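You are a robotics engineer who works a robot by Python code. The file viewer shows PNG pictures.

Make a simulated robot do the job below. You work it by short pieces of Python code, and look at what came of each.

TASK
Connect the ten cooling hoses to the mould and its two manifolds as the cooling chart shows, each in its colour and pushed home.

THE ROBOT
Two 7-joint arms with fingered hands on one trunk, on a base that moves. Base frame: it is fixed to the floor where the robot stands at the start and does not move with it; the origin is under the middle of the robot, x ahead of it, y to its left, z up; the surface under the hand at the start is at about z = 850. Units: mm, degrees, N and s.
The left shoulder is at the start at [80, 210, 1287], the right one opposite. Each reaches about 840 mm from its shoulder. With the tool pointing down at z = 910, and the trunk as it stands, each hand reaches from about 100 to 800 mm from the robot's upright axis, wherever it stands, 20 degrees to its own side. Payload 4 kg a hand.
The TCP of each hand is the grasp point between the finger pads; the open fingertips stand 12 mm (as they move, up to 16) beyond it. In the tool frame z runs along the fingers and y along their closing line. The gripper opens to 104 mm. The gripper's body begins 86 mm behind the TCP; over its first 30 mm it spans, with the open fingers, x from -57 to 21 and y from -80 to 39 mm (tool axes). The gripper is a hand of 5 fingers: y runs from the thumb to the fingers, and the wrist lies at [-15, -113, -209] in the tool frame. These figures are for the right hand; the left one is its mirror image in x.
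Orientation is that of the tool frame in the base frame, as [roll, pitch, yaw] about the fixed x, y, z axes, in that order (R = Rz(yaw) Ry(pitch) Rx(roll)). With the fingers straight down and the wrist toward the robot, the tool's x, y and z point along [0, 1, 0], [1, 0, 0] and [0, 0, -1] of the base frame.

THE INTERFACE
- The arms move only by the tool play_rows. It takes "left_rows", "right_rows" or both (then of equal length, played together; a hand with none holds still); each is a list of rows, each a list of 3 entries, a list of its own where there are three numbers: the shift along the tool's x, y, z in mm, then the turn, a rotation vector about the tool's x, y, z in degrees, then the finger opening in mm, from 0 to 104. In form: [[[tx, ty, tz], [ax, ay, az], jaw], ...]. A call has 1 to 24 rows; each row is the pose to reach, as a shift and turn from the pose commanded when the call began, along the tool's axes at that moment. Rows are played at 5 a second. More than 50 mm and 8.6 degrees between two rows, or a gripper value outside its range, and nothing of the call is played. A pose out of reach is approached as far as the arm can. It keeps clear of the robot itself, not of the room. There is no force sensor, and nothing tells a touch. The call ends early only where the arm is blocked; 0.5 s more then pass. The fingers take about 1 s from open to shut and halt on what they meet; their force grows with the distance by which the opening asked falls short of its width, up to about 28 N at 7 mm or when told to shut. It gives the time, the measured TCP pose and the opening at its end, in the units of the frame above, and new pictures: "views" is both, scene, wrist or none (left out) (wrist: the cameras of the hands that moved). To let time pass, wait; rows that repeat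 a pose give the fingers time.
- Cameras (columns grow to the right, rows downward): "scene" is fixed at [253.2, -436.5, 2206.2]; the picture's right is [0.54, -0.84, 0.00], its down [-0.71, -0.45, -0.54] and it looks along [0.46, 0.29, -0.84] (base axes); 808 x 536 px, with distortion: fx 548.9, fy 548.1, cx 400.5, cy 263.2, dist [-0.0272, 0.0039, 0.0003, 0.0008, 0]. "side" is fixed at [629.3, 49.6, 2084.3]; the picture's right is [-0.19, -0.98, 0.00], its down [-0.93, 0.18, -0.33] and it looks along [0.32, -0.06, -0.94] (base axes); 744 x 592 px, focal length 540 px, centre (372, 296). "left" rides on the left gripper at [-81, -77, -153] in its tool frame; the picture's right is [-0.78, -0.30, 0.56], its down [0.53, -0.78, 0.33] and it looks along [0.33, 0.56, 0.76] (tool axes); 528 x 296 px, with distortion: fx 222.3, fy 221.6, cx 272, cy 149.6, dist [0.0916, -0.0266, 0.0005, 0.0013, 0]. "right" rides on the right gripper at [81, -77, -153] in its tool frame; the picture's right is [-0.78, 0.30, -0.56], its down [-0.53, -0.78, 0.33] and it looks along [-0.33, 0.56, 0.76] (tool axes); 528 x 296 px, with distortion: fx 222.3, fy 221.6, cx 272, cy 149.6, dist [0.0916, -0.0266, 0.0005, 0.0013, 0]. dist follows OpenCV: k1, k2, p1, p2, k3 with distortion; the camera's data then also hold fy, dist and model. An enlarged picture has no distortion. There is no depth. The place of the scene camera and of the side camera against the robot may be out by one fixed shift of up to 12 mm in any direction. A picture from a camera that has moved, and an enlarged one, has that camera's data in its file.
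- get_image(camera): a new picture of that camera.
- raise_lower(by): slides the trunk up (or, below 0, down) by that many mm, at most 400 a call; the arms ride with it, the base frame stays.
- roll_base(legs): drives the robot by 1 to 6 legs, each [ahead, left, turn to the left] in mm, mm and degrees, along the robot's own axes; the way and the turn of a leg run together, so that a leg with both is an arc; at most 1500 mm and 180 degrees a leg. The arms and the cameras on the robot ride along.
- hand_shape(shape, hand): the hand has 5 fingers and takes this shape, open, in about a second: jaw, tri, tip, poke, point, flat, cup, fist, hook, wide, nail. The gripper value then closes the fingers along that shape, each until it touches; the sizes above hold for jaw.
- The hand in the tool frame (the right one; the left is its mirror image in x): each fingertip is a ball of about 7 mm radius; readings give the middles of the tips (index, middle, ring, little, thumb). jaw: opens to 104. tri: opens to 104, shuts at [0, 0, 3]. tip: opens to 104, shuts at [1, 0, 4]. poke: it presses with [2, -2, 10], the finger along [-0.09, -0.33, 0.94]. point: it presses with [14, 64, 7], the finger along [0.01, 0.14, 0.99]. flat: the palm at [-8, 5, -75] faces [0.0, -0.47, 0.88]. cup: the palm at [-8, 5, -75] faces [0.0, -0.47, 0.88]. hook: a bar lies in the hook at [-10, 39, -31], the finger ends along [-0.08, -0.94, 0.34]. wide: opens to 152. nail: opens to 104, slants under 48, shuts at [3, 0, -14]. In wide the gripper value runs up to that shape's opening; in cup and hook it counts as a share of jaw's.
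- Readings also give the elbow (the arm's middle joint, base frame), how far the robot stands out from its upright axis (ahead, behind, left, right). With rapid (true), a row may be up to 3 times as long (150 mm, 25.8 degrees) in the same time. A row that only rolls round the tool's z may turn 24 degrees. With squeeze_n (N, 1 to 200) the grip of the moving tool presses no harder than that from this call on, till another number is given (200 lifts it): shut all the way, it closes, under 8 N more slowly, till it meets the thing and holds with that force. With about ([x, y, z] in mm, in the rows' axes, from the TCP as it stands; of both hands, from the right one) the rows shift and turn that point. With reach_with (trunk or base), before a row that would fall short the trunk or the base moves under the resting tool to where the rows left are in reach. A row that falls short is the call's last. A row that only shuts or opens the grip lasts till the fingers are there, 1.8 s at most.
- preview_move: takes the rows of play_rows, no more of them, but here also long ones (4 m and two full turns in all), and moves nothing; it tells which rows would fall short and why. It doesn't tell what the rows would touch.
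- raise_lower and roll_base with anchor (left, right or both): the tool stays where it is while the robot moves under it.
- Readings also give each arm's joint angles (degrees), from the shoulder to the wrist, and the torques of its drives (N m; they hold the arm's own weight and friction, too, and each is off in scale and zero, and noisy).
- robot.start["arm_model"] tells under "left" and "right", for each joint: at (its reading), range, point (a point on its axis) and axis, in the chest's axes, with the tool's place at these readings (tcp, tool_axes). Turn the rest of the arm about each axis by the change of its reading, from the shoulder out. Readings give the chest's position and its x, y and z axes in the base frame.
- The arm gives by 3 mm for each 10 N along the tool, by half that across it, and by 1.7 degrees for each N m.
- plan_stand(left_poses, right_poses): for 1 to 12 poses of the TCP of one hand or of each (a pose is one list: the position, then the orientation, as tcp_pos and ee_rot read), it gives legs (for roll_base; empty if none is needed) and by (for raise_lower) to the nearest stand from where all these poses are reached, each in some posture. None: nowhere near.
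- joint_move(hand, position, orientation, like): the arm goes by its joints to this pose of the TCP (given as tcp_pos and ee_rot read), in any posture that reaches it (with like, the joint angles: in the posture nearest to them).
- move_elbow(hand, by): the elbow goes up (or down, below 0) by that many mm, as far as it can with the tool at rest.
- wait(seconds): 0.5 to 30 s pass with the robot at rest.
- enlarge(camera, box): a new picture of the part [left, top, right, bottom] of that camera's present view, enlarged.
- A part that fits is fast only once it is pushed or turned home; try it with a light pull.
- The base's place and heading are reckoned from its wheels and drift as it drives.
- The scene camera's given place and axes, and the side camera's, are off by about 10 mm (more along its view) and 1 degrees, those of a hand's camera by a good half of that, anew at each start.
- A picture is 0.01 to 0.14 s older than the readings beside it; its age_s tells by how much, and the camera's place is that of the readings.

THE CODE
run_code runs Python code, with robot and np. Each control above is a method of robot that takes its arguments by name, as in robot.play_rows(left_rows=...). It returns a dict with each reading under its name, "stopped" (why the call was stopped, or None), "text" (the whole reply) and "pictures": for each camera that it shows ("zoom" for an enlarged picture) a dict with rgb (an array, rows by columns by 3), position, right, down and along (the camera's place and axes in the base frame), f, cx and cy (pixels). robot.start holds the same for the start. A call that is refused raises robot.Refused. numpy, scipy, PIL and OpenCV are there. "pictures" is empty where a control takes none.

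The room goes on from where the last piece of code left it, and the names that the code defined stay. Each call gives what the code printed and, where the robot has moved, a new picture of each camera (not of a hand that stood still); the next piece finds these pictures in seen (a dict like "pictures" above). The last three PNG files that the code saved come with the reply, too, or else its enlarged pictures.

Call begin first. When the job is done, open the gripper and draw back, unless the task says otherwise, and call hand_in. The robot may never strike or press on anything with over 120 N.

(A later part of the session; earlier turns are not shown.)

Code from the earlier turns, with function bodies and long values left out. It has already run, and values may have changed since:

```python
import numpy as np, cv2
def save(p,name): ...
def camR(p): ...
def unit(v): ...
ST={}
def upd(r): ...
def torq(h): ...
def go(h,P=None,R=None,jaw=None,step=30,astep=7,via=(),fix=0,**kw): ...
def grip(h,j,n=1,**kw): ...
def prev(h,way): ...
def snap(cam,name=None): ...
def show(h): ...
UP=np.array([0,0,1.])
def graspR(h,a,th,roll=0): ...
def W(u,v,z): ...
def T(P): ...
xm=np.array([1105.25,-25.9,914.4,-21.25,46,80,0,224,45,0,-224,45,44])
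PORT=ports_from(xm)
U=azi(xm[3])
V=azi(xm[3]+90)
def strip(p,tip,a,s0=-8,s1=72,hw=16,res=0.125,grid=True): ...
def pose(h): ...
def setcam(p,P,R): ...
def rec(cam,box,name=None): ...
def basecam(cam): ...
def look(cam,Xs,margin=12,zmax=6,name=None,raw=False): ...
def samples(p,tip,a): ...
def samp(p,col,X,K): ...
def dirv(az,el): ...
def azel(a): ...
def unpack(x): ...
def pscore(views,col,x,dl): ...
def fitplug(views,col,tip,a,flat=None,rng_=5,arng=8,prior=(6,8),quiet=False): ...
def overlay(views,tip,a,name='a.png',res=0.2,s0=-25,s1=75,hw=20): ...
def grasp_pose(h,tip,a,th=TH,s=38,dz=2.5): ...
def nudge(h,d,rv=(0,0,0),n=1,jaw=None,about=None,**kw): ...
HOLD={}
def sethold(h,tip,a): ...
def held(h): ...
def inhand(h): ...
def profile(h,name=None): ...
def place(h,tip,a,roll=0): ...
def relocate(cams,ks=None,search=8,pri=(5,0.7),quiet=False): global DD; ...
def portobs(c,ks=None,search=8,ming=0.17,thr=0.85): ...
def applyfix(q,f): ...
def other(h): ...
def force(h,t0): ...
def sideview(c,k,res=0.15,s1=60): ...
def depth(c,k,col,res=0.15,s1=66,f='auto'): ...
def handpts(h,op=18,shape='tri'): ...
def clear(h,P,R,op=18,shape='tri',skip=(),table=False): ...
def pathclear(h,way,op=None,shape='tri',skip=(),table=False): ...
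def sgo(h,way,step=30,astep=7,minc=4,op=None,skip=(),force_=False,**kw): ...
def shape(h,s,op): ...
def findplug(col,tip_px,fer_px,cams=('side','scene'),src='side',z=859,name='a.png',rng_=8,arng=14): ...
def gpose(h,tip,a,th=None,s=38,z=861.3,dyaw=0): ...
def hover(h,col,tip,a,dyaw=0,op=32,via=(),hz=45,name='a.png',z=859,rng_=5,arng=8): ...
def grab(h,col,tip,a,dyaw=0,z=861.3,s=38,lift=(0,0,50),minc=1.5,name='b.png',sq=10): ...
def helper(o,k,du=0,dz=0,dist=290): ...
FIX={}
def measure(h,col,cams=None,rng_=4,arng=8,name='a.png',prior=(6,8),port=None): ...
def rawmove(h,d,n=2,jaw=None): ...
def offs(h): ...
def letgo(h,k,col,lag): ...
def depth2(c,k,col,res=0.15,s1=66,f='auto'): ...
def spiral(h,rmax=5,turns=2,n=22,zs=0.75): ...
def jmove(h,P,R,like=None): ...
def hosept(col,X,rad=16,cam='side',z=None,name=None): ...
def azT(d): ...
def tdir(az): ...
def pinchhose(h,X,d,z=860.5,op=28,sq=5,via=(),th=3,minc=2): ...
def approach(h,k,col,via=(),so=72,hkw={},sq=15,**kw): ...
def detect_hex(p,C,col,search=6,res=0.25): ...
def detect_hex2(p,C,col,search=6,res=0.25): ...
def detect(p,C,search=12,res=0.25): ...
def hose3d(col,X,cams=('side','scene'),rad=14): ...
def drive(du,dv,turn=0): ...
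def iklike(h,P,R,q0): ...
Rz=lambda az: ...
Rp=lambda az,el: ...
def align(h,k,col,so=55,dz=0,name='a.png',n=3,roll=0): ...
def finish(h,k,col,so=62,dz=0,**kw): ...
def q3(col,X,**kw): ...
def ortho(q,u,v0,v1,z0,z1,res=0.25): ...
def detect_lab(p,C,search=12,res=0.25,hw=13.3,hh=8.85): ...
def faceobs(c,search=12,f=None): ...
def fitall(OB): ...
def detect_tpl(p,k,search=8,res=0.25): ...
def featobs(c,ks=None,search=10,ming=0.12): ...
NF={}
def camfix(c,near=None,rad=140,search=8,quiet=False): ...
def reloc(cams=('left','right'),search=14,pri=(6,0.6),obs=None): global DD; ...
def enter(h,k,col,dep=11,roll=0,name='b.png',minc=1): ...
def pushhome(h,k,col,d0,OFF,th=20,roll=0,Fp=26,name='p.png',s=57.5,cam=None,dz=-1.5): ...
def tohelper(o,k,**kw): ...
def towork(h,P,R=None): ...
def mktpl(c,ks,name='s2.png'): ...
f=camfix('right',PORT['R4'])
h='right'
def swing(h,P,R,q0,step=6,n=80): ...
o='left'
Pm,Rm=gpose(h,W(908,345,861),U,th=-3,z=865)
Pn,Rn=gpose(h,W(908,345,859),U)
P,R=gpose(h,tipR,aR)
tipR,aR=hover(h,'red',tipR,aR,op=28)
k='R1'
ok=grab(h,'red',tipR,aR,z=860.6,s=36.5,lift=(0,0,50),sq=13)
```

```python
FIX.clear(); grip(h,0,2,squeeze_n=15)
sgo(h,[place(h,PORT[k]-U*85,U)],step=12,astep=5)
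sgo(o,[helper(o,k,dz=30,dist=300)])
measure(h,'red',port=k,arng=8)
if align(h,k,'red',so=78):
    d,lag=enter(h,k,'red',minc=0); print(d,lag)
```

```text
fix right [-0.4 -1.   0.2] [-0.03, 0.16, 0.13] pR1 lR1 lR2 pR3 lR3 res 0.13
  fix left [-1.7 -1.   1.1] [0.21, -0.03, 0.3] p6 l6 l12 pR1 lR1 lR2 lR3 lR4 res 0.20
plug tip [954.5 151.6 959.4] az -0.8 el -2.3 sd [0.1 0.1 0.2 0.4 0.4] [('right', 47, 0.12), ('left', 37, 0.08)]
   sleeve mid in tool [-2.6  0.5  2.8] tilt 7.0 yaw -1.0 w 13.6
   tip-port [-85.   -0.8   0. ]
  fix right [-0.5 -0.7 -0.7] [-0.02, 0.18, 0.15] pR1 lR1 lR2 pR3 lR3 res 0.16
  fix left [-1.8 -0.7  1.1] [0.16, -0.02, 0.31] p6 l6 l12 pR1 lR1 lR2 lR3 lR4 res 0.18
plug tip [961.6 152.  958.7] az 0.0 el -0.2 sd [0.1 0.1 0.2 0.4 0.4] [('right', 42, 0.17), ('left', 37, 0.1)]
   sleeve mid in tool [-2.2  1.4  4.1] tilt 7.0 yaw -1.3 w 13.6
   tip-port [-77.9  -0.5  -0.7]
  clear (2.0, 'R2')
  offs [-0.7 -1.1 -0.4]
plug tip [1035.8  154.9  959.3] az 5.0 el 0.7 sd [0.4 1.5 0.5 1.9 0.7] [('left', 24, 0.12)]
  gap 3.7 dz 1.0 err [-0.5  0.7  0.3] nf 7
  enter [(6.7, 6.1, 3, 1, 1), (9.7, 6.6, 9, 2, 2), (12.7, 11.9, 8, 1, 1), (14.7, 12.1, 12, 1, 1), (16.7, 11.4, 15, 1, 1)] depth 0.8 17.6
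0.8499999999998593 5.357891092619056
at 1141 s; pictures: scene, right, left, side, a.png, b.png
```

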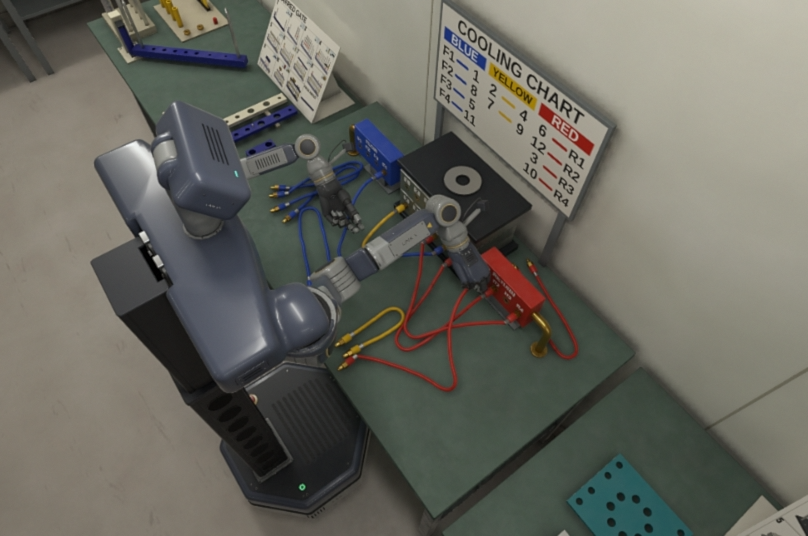

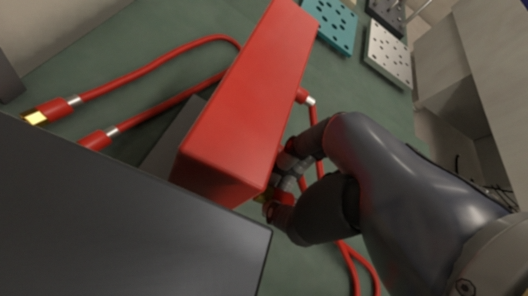

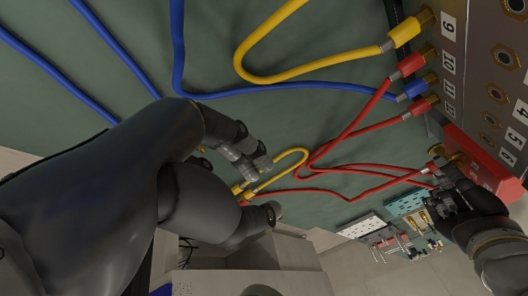

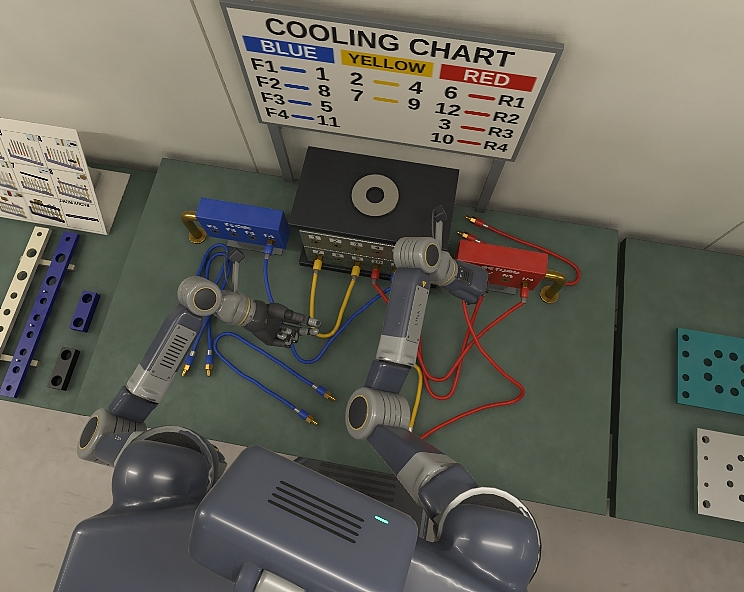

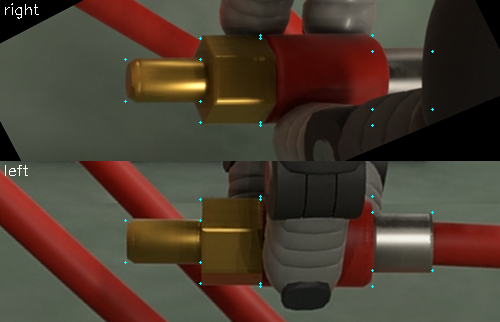

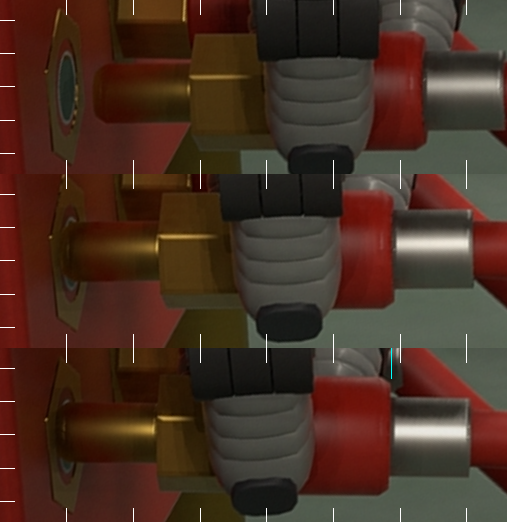

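```python
rawmove(h,-U*9,n=3); nudge(h,-U*25,n=3)
sgo(h,[(pose(h)[0]-U*50,None)],step=12,minc=0)
t,a=held(h); sethold(h,t-a*5,a)
measure(h,'red',port=k,arng=8); show(h)
```

```text
fix right [-0.9 -1.1 -0.6] [0.02, 0.14, 0.31] pR1 lR1 lR2 pR3 lR3 lR4 res 0.18
  fix left [-2.6 -0.9  0.1] [0.18, -0.01, 0.44] p6 l6 l12 pR1 lR1 lR2 lR3 res 0.17
plug tip [964.  155.9 963.5] az 2.9 el 8.1 sd [0.1 0.2 0.1 0.5 0.4] [('right', 39, 0.16), ('left', 43, 0.12)]
   sleeve mid in tool [-7.  -0.   6.1] tilt -0.9 yaw -4.2 w 9.7
   tip-port [-75.5   3.5   4.1]
right [ 924.9 -194.6  965.1] [179.9  -7.2 -21.4] w 9.7 q [-58.1  40.   55.1  86.4 -71.2 -98.6  82.5] elb [673.2, 44.1, 1058.9]
at 1145 s; pictures: scene, right, side, a.png
```

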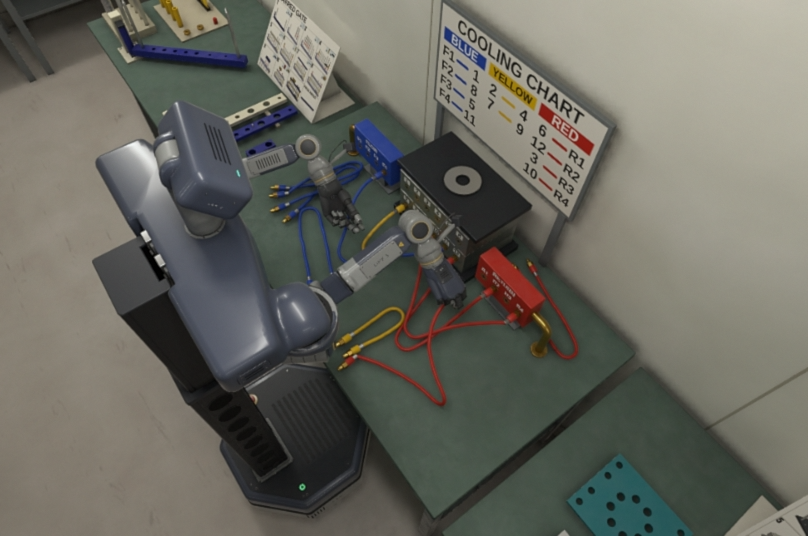

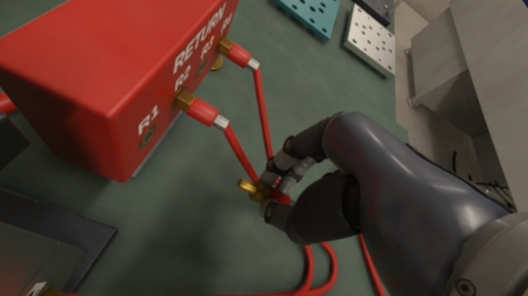

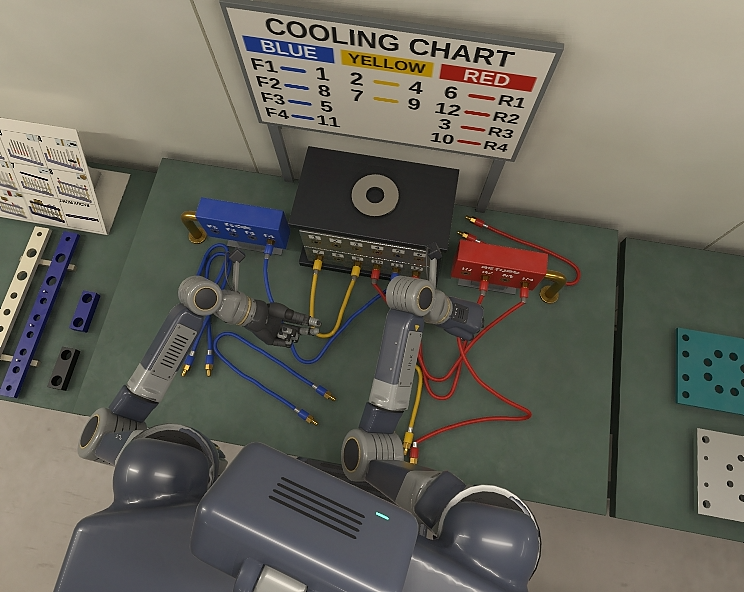

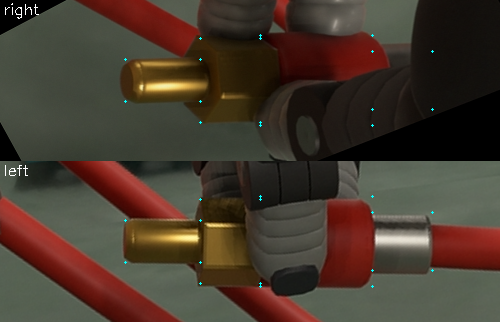

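```python
Pm,Rm=gpose(h,W(945,192,861),tdir(10),th=2,z=865)
sgo(h,[(Pm+UP*75,Rm),(Pm+UP*30,Rm),(Pm,Rm)],step=8,astep=4)
grip(h,24,2); nudge(h,W(0,0,45),n=4)
Pn,Rn=gpose(h,W(925,190,859),tdir(20)); sgo(h,[(Pn+UP*55,Rn)])
```

```text
at 1152 s; pictures: scene, right, side
```

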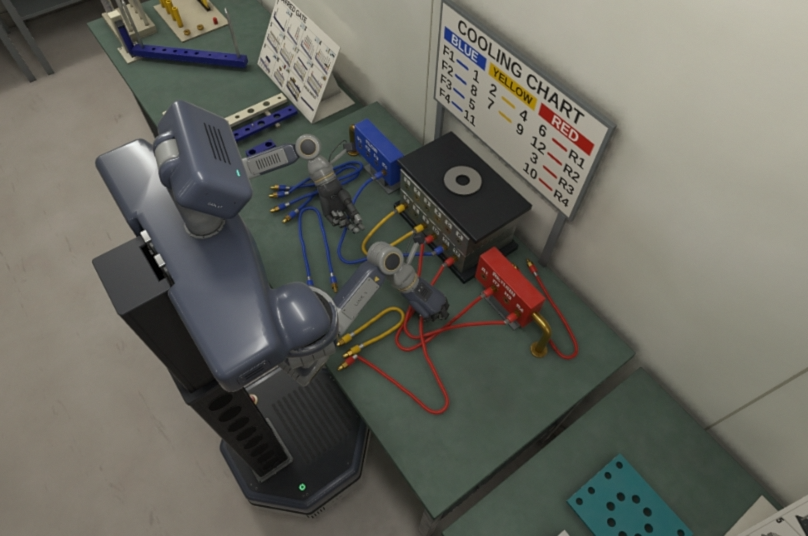

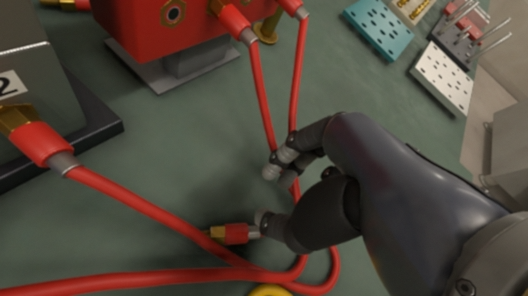

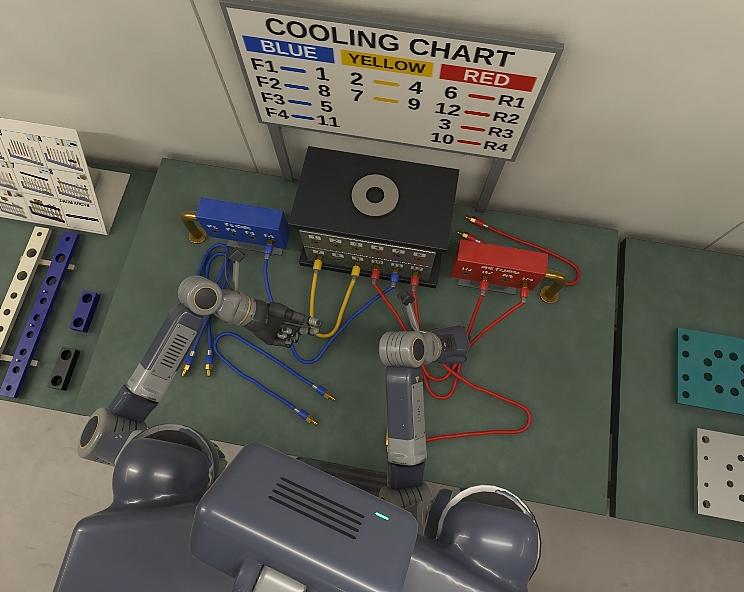

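```python
tipR,aR=findplug('red',(194,235),(256,232),src=basecam('right'),cams=('right',),rng_=6)
tipR,aR=hover(h,'red',tipR,aR,op=25,hz=55)
z1=rec('right',[0,0,132,74]); z2=rec('right',[300,200,432,274]); print(z1['along'],z2['along'],z1['cx'],z2['cx'])
save(snap('right'),'s1.png'); rec('left',[300,100,500,212],'s2.png')
```

```text
plug tip [913.4 232.6 859. ] az 44.2 el -0.0 sd [0.2 0.1 0.1 0.3 0.3] [('right', 41, 0.1)]
plug tip [913.1 233.  859. ] az 46.4 el -0.0 sd [0.2 0.1 0.1 0.5 0.3] [('right', 34, 0.1)]
[ 0.  -0.6 -0.8] [ 0.  -0.6 -0.8] 1062.1 -102.2
at 1154 s; pictures: scene, right, side, a.png, s1.png, s2.png
```

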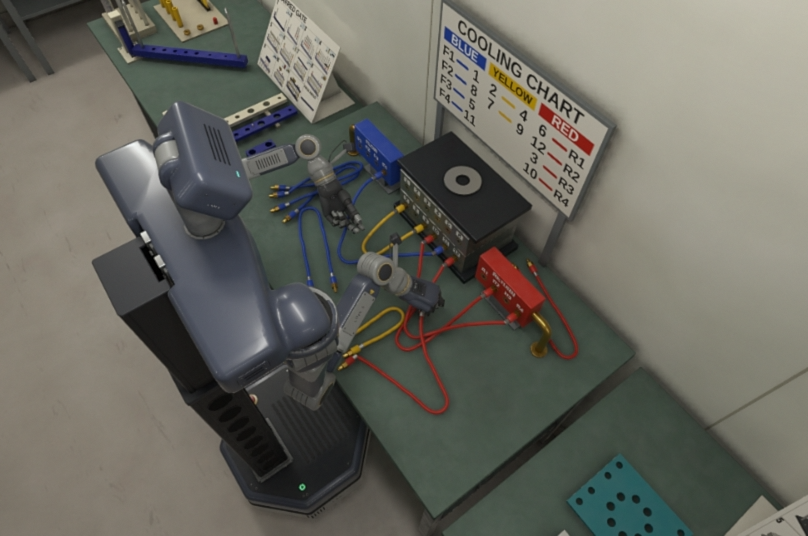

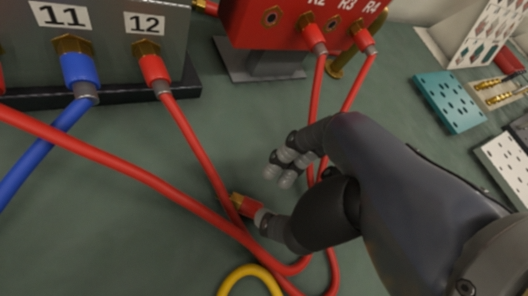

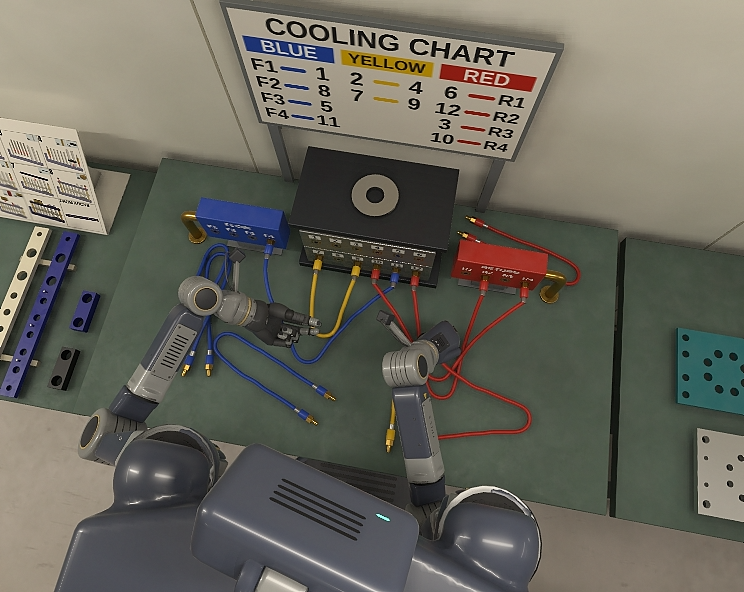

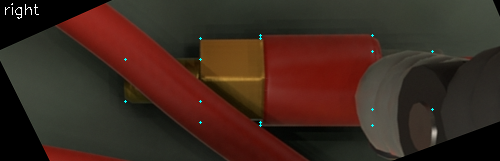

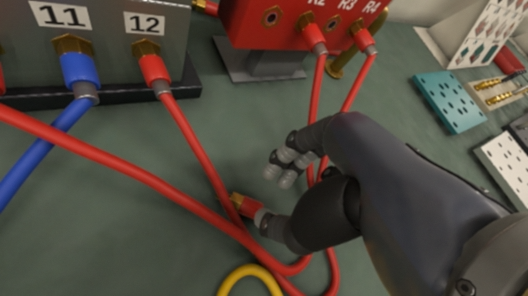

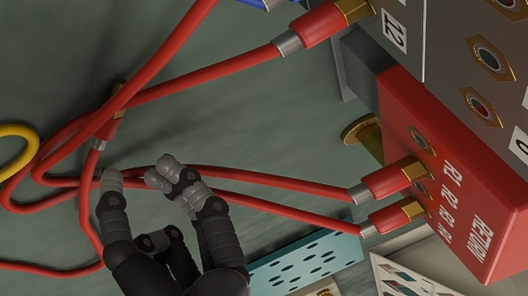

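```python
P,R=gpose(h,tipR,aR,s=55,z=862)
sgo(h,[(P+UP*40,R,25),(P+UP*10,R)],step=12); go(h,P,R,step=4); grip(h,0,3,squeeze_n=8); print(ST['right_gripper_width'])
sgo(h,[(P-aR*22+UP*3,R),(P+W(10,-42,6),R),(P+W(32,-36,6),R),(P+W(32,-36,1),R)],step=8)
grip(h,24,2); nudge(h,W(0,0,45),n=4); upd(robot.wait(seconds=0.5))
t_=tipR+W(32,-36,0)
tipR,aR=hover(h,'red',t_,aR,op=25,hz=55,rng_=14,arng=12)
```

```text
7.0
plug tip [945.2 209.8 859. ] az 56.4 el -0.0 sd [0.1 0.1 0.1 0.2 0.3] [('right', 59, 0.05)]
at 1164 s; pictures: scene, right, side, a.png
```

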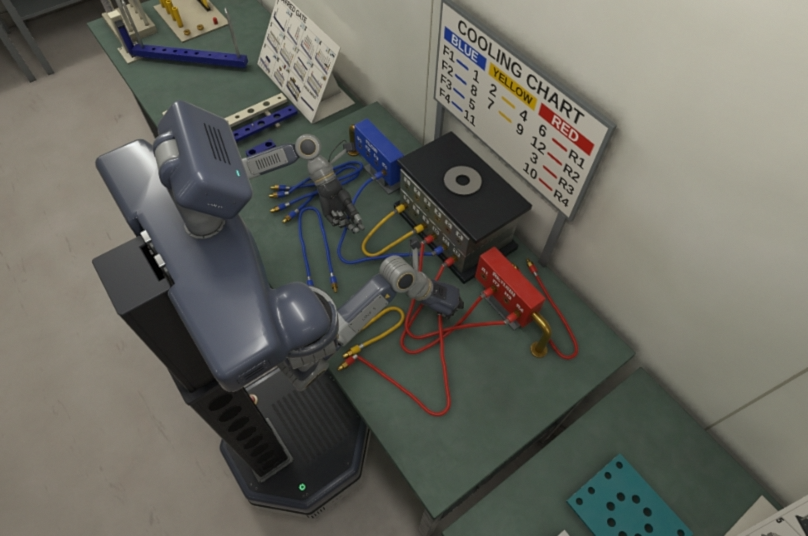

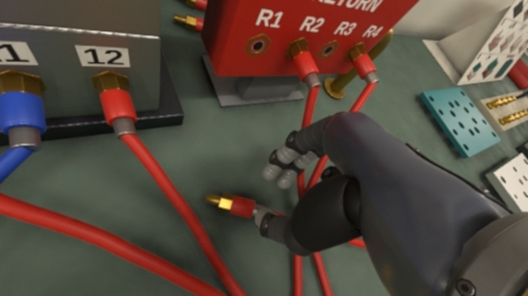

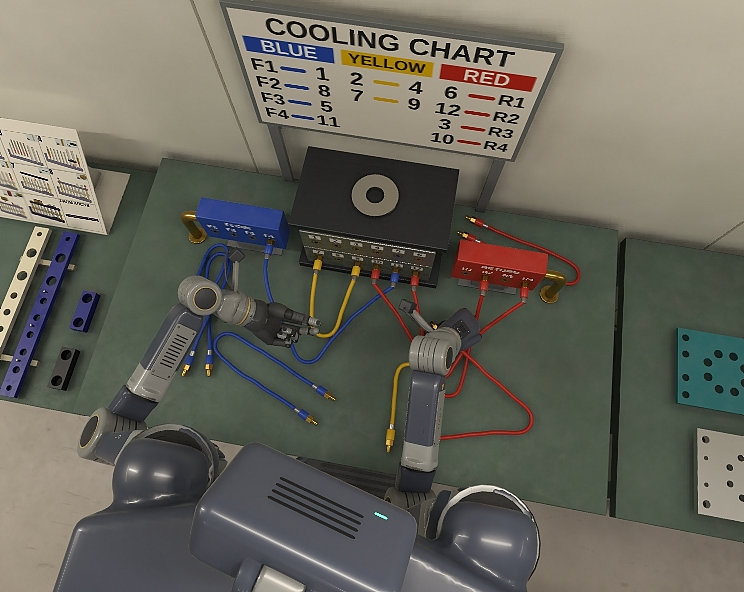

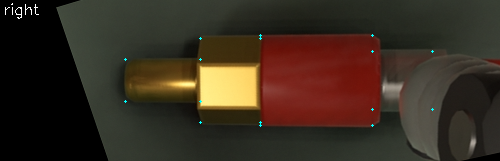

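```python
src='''
def enter(h,k,col,dep=11,roll=0,name='b.png',minc=0,g1=18):
    o=other(h); t,a=held(h); dz0=(t-PORT[k])[2]
    P,R=place(h,PORT[k]-U*g1,U,roll); c=clear(h,P+U*(g1+10),R); print('  clear',c)
    if c[0]<minc: raise RuntimeError('clearance')
    tx=prev(h,[(P+U*(g1+17),R,None)])
    if 'every row' not in tx: raise RuntimeError(tx[:200])
    q0=applyfix(look(h,[t+a*20,t-a*62],margin=10),FIX.get(h)); p0,R0=pose(h)
    way=[(P,R)] if abs(dz0)<5 else [(P+UP*dz0*0.8,R),(P,R)]
    sgo(h,way,step=10,astep=3,minc=minc)
    t0_=PORT[k]-U*g1; f=camfix(o,PORT[k],rad=150,quiet=True); f=FIX.get(o) if f is None else f
    lk=lambda:applyfix(look(o,[PORT[k]+U*10,PORT[k]-U*80],margin=8),f)
    qh=look(h,[t0_+U*20,t0_-U*62],margin=10); Q=R@R0.T; pp=P+Q@(q0['position']-p0); pr=applyfix(qh,FIX.get(h))['position']
    qh=setcam(qh,(2*pp+pr)/3,Q@camR(q0)); vs=[qh,lk()]
    t1,a1=fitplug(vs,col,t0_,U,rng_=2,arng=4,prior=(2.5,4)); e=T(t1-t0_); print('  at gap: err',e,'read-pred',T(pr-pp),'nf',NF[o])
    ims=[cv2.resize(x,(507,163)) for x in overlay(vs,t1,a1,None,hw=16)]
    if np.hypot(e[1],e[2])>5: save(np.vstack(ims),name); raise RuntimeError('off')
    nudge(h,W(g1-3-e[0],-e[1],-e[2]),n=3)
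    q=lk(); t2,a2=fitplug([q],col,PORT[k]-U*3,a1,rng_=1.5,arng=2,prior=(1.0,1.5),quiet=True); nn=unit(np.cross(U,PORT[k]-q['position'])); dz=-((t2-PORT[k])@nn)/nn[2]; gap=(PORT[k]-t2)@U
    print('  gap %.1f dz %.1f'%(gap,dz)); ims.append(strip(q,PORT[k],U,-10,66,13,0.15))
    if abs(dz)>3: save(np.vstack(ims),name); raise RuntimeError('height off')
    if abs(dz)>0.7: nudge(h,UP*dz*0.8)
    t0=torq(h); cur=0; inn=False
    for dv in(0,-1.6,1.6,-3,3):
        if dv!=cur: rawmove(h,V*(dv-cur)); cur=dv
        p0=pose(h)[0]; tot=gap+4; rawmove(h,U*tot,n=3); d,im=depth(o,k,col,f=f); F=force(h,t0)
        if d<2.3 and F[0]<3.5: rawmove(h,U*1.5); tot+=1.5; d,im=depth(o,k,col,f=f); F=force(h,t0)
        print('  tap',dv,'depth %.1f'%d,F)
        if d>=2.3: inn=True; break
        rawmove(h,-U*tot,n=2)
    ims.append(im)
    if not inn: save(np.vstack(ims),name); print('  BLOCKED'); return 0,0
    log=[]
    for dd in(3,3,2,2,2):
        rawmove(h,U*dd); tot+=dd; F=force(h,t0); adv=(pose(h)[0]-p0)@U; log.append((round(float(tot),1),round(float(adv),1),round(F[0]),round(F[1]),round(F[2])))
        if F[0]>12 or adv>gap+dep+1.5: break
    d,im=depth(o,k,col,f=f); ims.append(im); print('  enter',log,'depth %.1f'%d); save(np.vstack(ims),name)
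    return d,tot-adv
'''
open('lib10.py','w').write(src); exec(src)
ok=grab(h,'red',tipR,aR,z=860.6,s=37.5,lift=(0,-5,55),sq=13); print(ok)
if ok:
    FIX.clear(); grip(h,0,2,squeeze_n=15)
    sgo(h,[(W(915,165,950),Rz(25)),place(h,PORT[k]-U*80,U)],step=12,astep=6)
    measure(h,'red',port=k,arng=10)
    if align(h,k,'red',so=74):
        d,lag=enter(h,k,'red'); print(d,lag)
```

```text
at [924.9 176.5 863.3] err [-0.8  1.6 -2.7]
  width 13.0 5.1 [[8.0, 7.7, 3.3], [-9.6, 3.3, 2.4], [1.2, -6.0, 0.8]]
False
at 1169 s; pictures: scene, right, side, b.png
```

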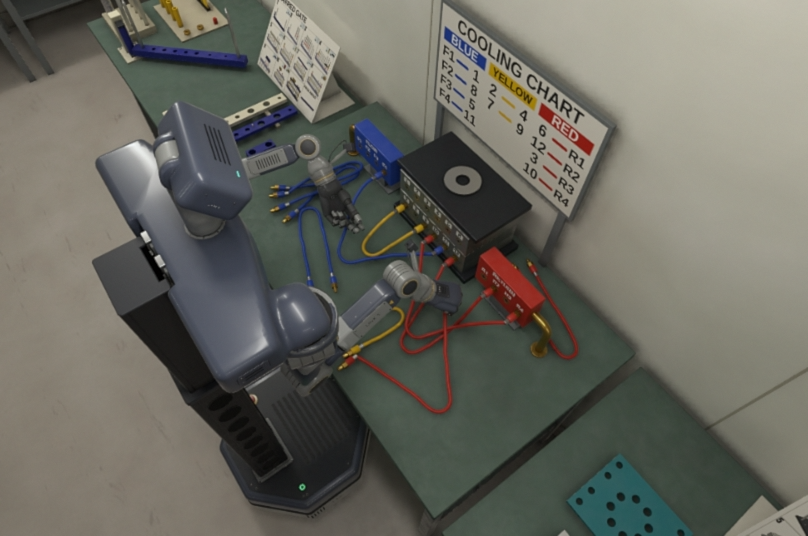

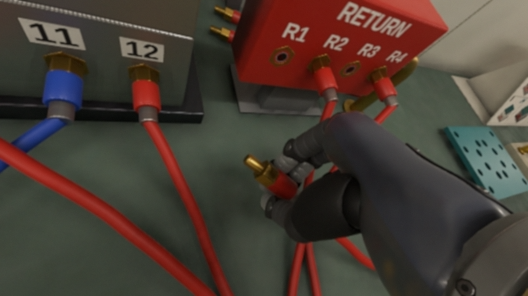

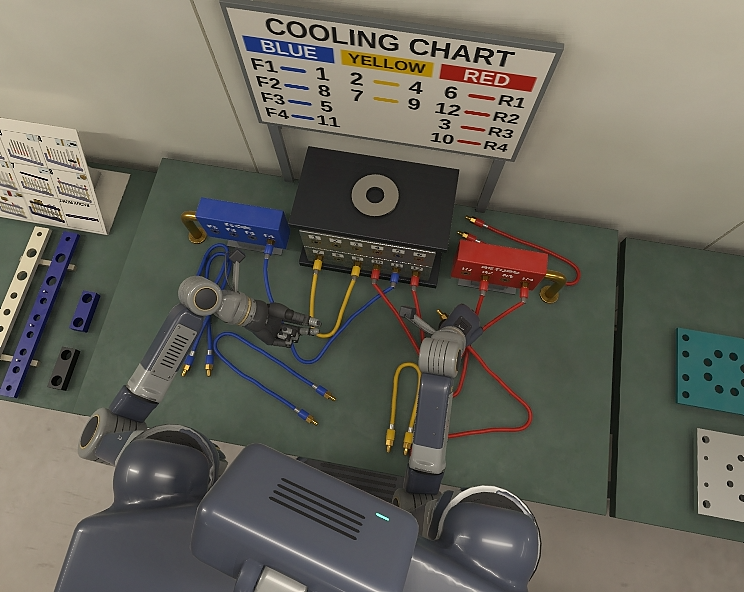

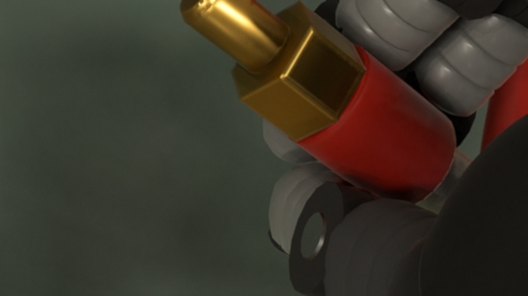

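```python
p,R=pose(h); t=T(p)
sgo(h,[(W(t[0]+3,t[1]-2,865),R)],step=8)
for j in(12,18,26): grip(h,j,2)
nudge(h,W(0,0,55),n=5); upd(robot.wait(seconds=0.7))
save(snap('right'),'s1.png'); rec('left',[330,130,470,209],'s2.png')
```

```text
at 1177 s; pictures: scene, right, side, s1.png, s2.png
```

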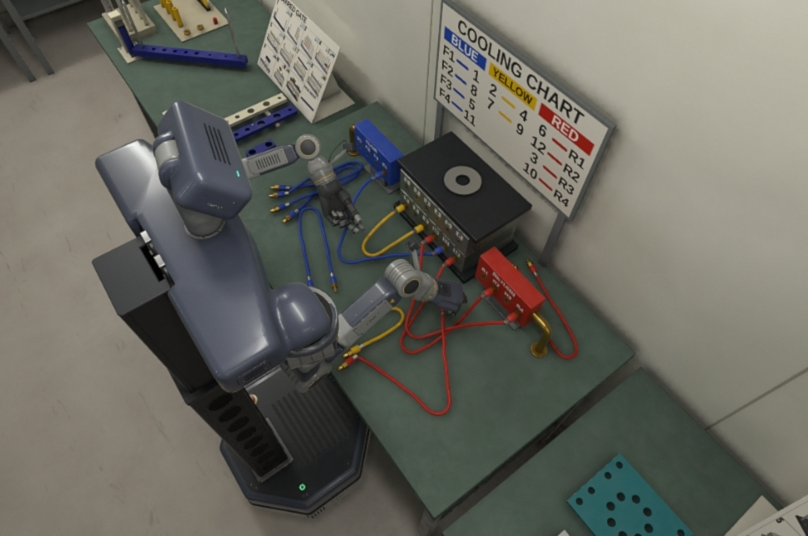

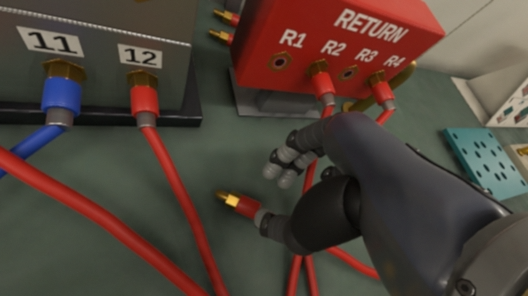

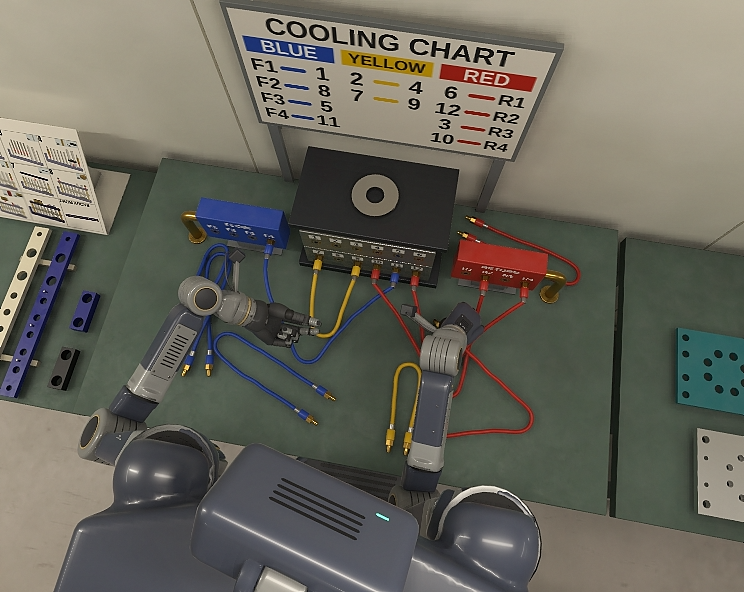

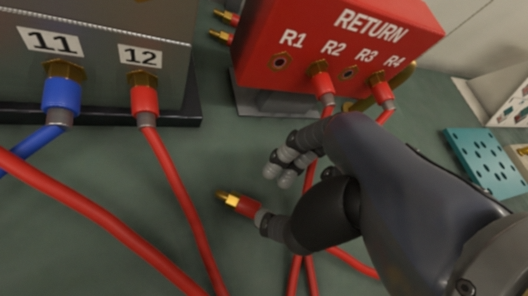

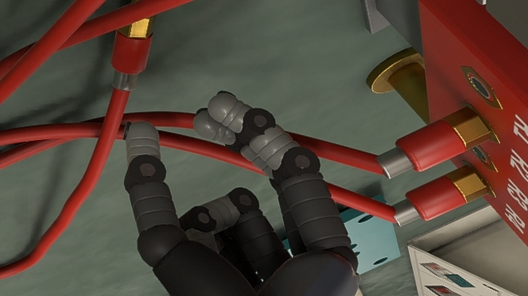

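```python
def fit3(col,tip,a,cams=('right','left'),name='a.png',rng_=6,arng=12):
    vs=[]
    for c in cams:
        f=camfix(c,None,quiet=True) if c in('left','right') else None
        vs.append(applyfix(look(c,[tip+a*15,tip-a*70],margin=8),f))
    t,a2=fitplug(vs,col,tip,a,rng_=rng_,arng=arng); overlay(vs,t,a2,name,hw=16); return t,a2
tipR,aR=findplug('red',(216,193),(262,217),src=basecam('right'),cams=('right',),rng_=6)
t3,a3=fit3('red',tipR,aR); print('sleeve mid',T(t3-a3*38))
```

```text
plug tip [951.7 202.5 859. ] az 57.0 el -0.0 sd [0.1 0.1 0.  0.2 0.3] [('right', 54, 0.08)]
plug tip [948.  204.8 868.2] az 59.0 el 4.9 sd [0.1 0.2 0.3 0.5 1. ] [('right', 51, 0.15), ('left', 32, 0.28)]
sleeve mid [928.5 172.4 865. ]
at 1177 s; pictures: a.png
```

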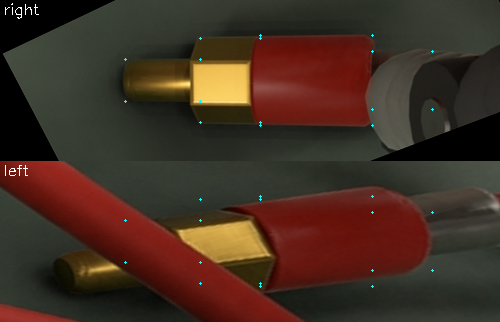

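```python
a0=dirv(xm[3]+55,-12); t0_=W(953,203,855)
t3,a3=fit3('red',t0_,a0,rng_=4,arng=6); print('sleeve mid',T(t3-a3*38))
```

```text
plug tip [951.3 201.  853.9] az 51.8 el -15.9 sd [0.1 0.1 0.2 0.3 0.7] [('right', 57, 0.15), ('left', 44, 0.19)]
sleeve mid [928.7 172.3 864.3]
at 1177 s; pictures: a.png
```

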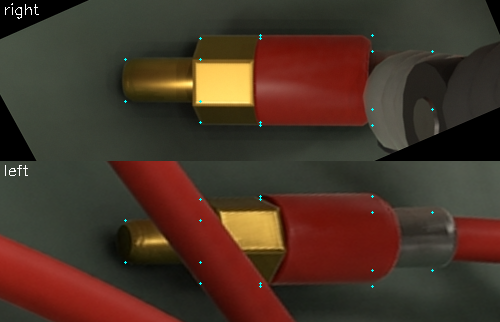

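```python
def grab3(h,col,tip,a,s=37.5,lift=(0,0,50),sq=10,name='b.png',minc=1.5,th=9):
    R=graspR(h,a,th); P=tip-a*s-R[:,2]*3.6
    sgo(h,[(P+UP*40,R),(P+UP*12,R)],step=15,minc=minc); go(h,P,R,step=4)
    sx=1 if h=='right' else -1; at=np.array([sx*np.cos(np.radians(th)),0,np.sin(np.radians(th))]); HOLD[h]=(np.array([0,0,3.7])+at*s,at)
    print('  at',T(pose(h)[0]),'err',T(P-pose(h)[0]))
    grip(h,0,3,squeeze_n=sq); w0=ST[h+'_gripper_width']
    nudge(h,W(*lift),n=6); w=ST[h+'_gripper_width']
    print('  width',w0,w,[ST[h+'_fingertips'][i] for i in(0,1,4)])
    t,a2=held(h); save(look(h,[t+a2*15,t-a2*70],margin=8),name)
    return w>10
ok=grab3(h,'red',t3,a3,lift=(0,-5,55),sq=11); print(ok)
if ok:
    sgo(h,[(W(915,165,950),Rz(25)),place(h,PORT[k]-U*80,U)],step=12,astep=6)
    FIX.clear(); measure(h,'red',port=k,arng=10)
```

```text
at [928.  171.6 869.3] err [ 1.2  1.4 -1.5]
  width 14.6 14.6 [[8.4, 13.8, 4.0], [-7.5, 12.4, 3.1], [0.2, -13.7, 2.3]]
True
  fix right [-0.8 -1.  -1.3] [0.02, 0.16, 0.11] pR1 lR1 lR2 pR3 lR3 lR4 res 0.15
  fix left [-2.2 -1.1  0.4] [0.17, -0.03, 0.39] p6 l6 l12 pR1 lR1 lR2 lR3 res 0.19
plug tip [960.8 153.2 958.2] az 1.0 el -2.8 sd [0.1 0.1 0.2 0.5 0.5] [('right', 50, 0.18), ('left', 34, 0.05)]
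   sleeve mid in tool [1.5 1.3 4. ] tilt 11.9 yaw -1.2 w 14.7
   tip-port [-78.6   0.7  -1.2]
at 1185 s; pictures: scene, right, side, b.png, a.png
```

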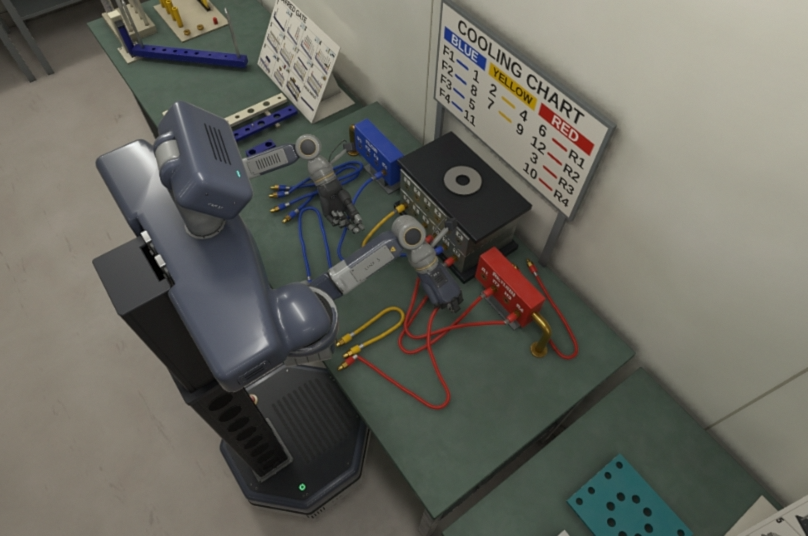

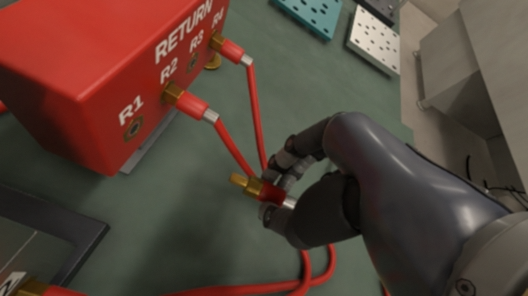

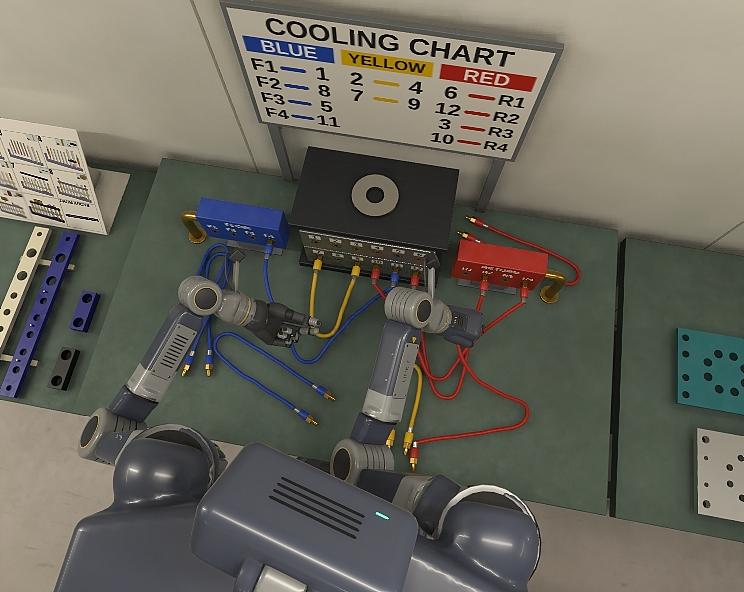

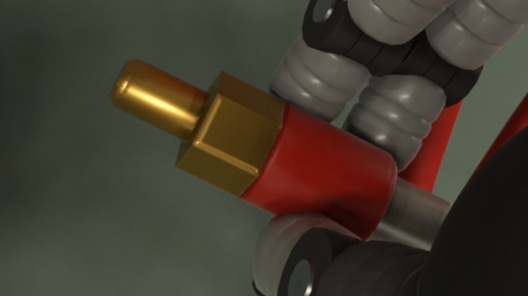

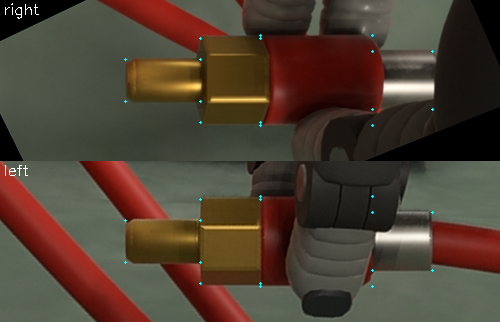

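```python
grip(h,0,2,squeeze_n=14)
if align(h,k,'red',so=72):
    d,lag=enter(h,k,'red'); print(d,lag)
```

```text
fix right [-0.8 -0.7 -0.9] [-0.01, 0.22, 0.2] pR1 lR1 lR2 pR3 lR3 lR4 res 0.18
  fix left [-2.2 -1.   0.5] [0.17, -0.03, 0.38] p6 l6 l12 pR1 lR1 lR2 lR3 res 0.18
plug tip [967.6 153.7 958.9] az 1.1 el -0.2 sd [0.1 0.1 0.2 0.5 0.5] [('right', 48, 0.2), ('left', 35, 0.04)]
   sleeve mid in tool [1.2 0.8 3.2] tilt 12.2 yaw -2.2 w 12.1
   tip-port [-71.9   1.3  -0.5]
  clear (1.4, 'R2')
plug tip [1021.3  152.3  959.8] az -0.7 el -0.3 sd [0.1 0.2 0.2 0.4 0.5] [('right', 50, 0.19), ('left', 29, 0.07)]
  at gap: err [-0.2 -0.2  0.4] read-pred [-0.9 -0.6 -0.2] nf 8
  gap 1.5 dz -1.2
  tap 0 depth 4.7 [0.  0.  1.7]
  enter [(8.5, 5.8, 3, 1, 2), (11.5, 7.5, 8, 2, 3), (13.5, 10.7, 6, 2, 3), (15.5, 11.3, 9, 2, 3), (17.5, 12.7, 12, 2, 3)] depth 9.4
9.399999999999878 4.763247817900911
at 1194 s; pictures: scene, right, side, a.png, b.png
```

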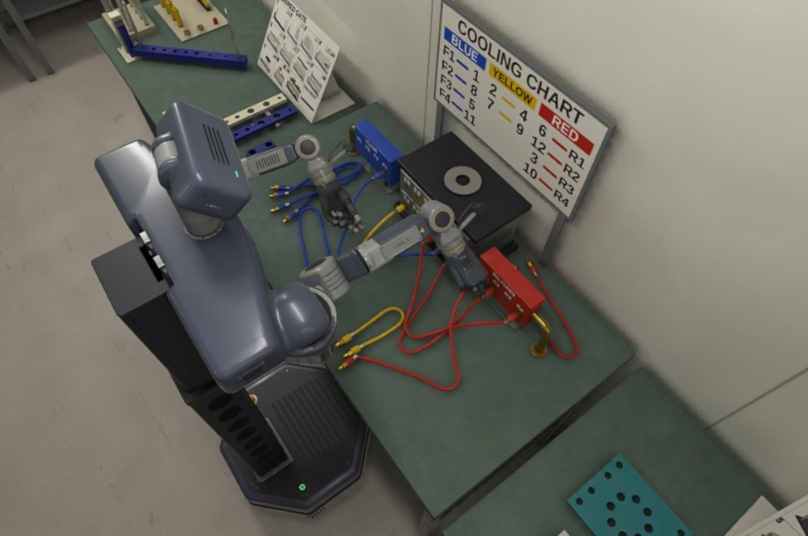

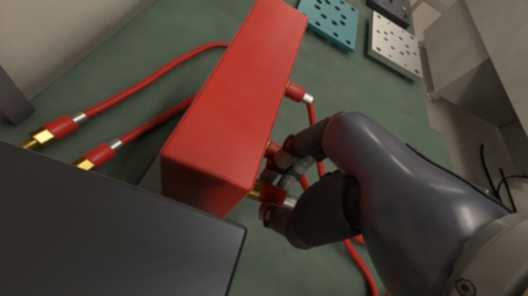

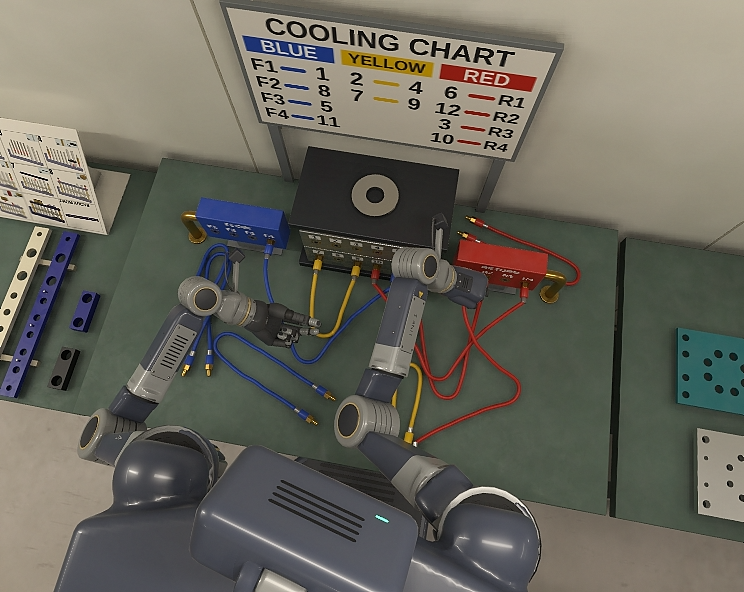

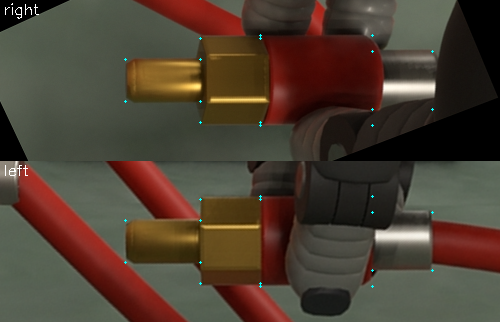

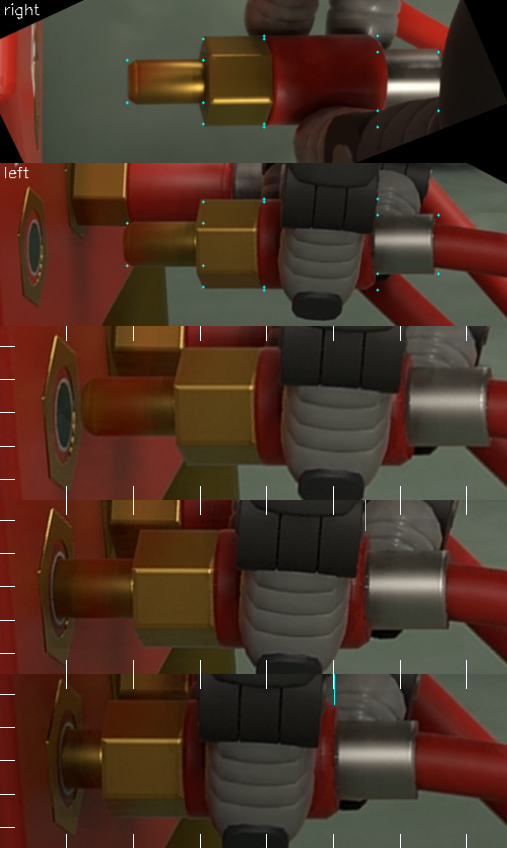

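```python
src=open('lib10.py').read()
src=src.replace("lk=lambda:applyfix(look(o,[PORT[k]+U*10,PORT[k]-U*80],margin=8),f)","""def lk():
        f_=camfix(o,PORT[k],rad=150,quiet=True)
        return applyfix(look(o,[PORT[k]+U*10,PORT[k]-U*80],margin=8),f if f_ is None else f_)""").replace("depth(o,k,col,f=f)","depth(o,k,col)")
open('lib10.py','w').write(src); exec(src)
OFF=offs(h); d=letgo(h,k,'red',lag)
if d>6: pushhome(h,k,'red',d,OFF)
```

```text
released depth 10.0
  pinch err [0.4 0.6 0. ] w 5.8 [[0.9, 9.3, 3.9], [0.0, -11.1, 2.4]] [ 0.2  1.2 -0.6]
     ('push', [17.2, -0.3, 0.0], [5.4, -2.2, 0.7], [27.0, 4.0, -1.0], 9.6)
     ('wig', 8.2, [19.0, 1.0, -3.0])
     ('push', [21.1, -0.3, 0.4], [11.2, -2.2, 2.7], [27.0, 0.0, -1.0], 15.4)
   [[0.9, 9.3, 3.9], [-4.3, -10.7, 2.1]]
  DEPTH R1 16.1 15.6
at 1219 s; pictures: scene, right, side, p.png
```

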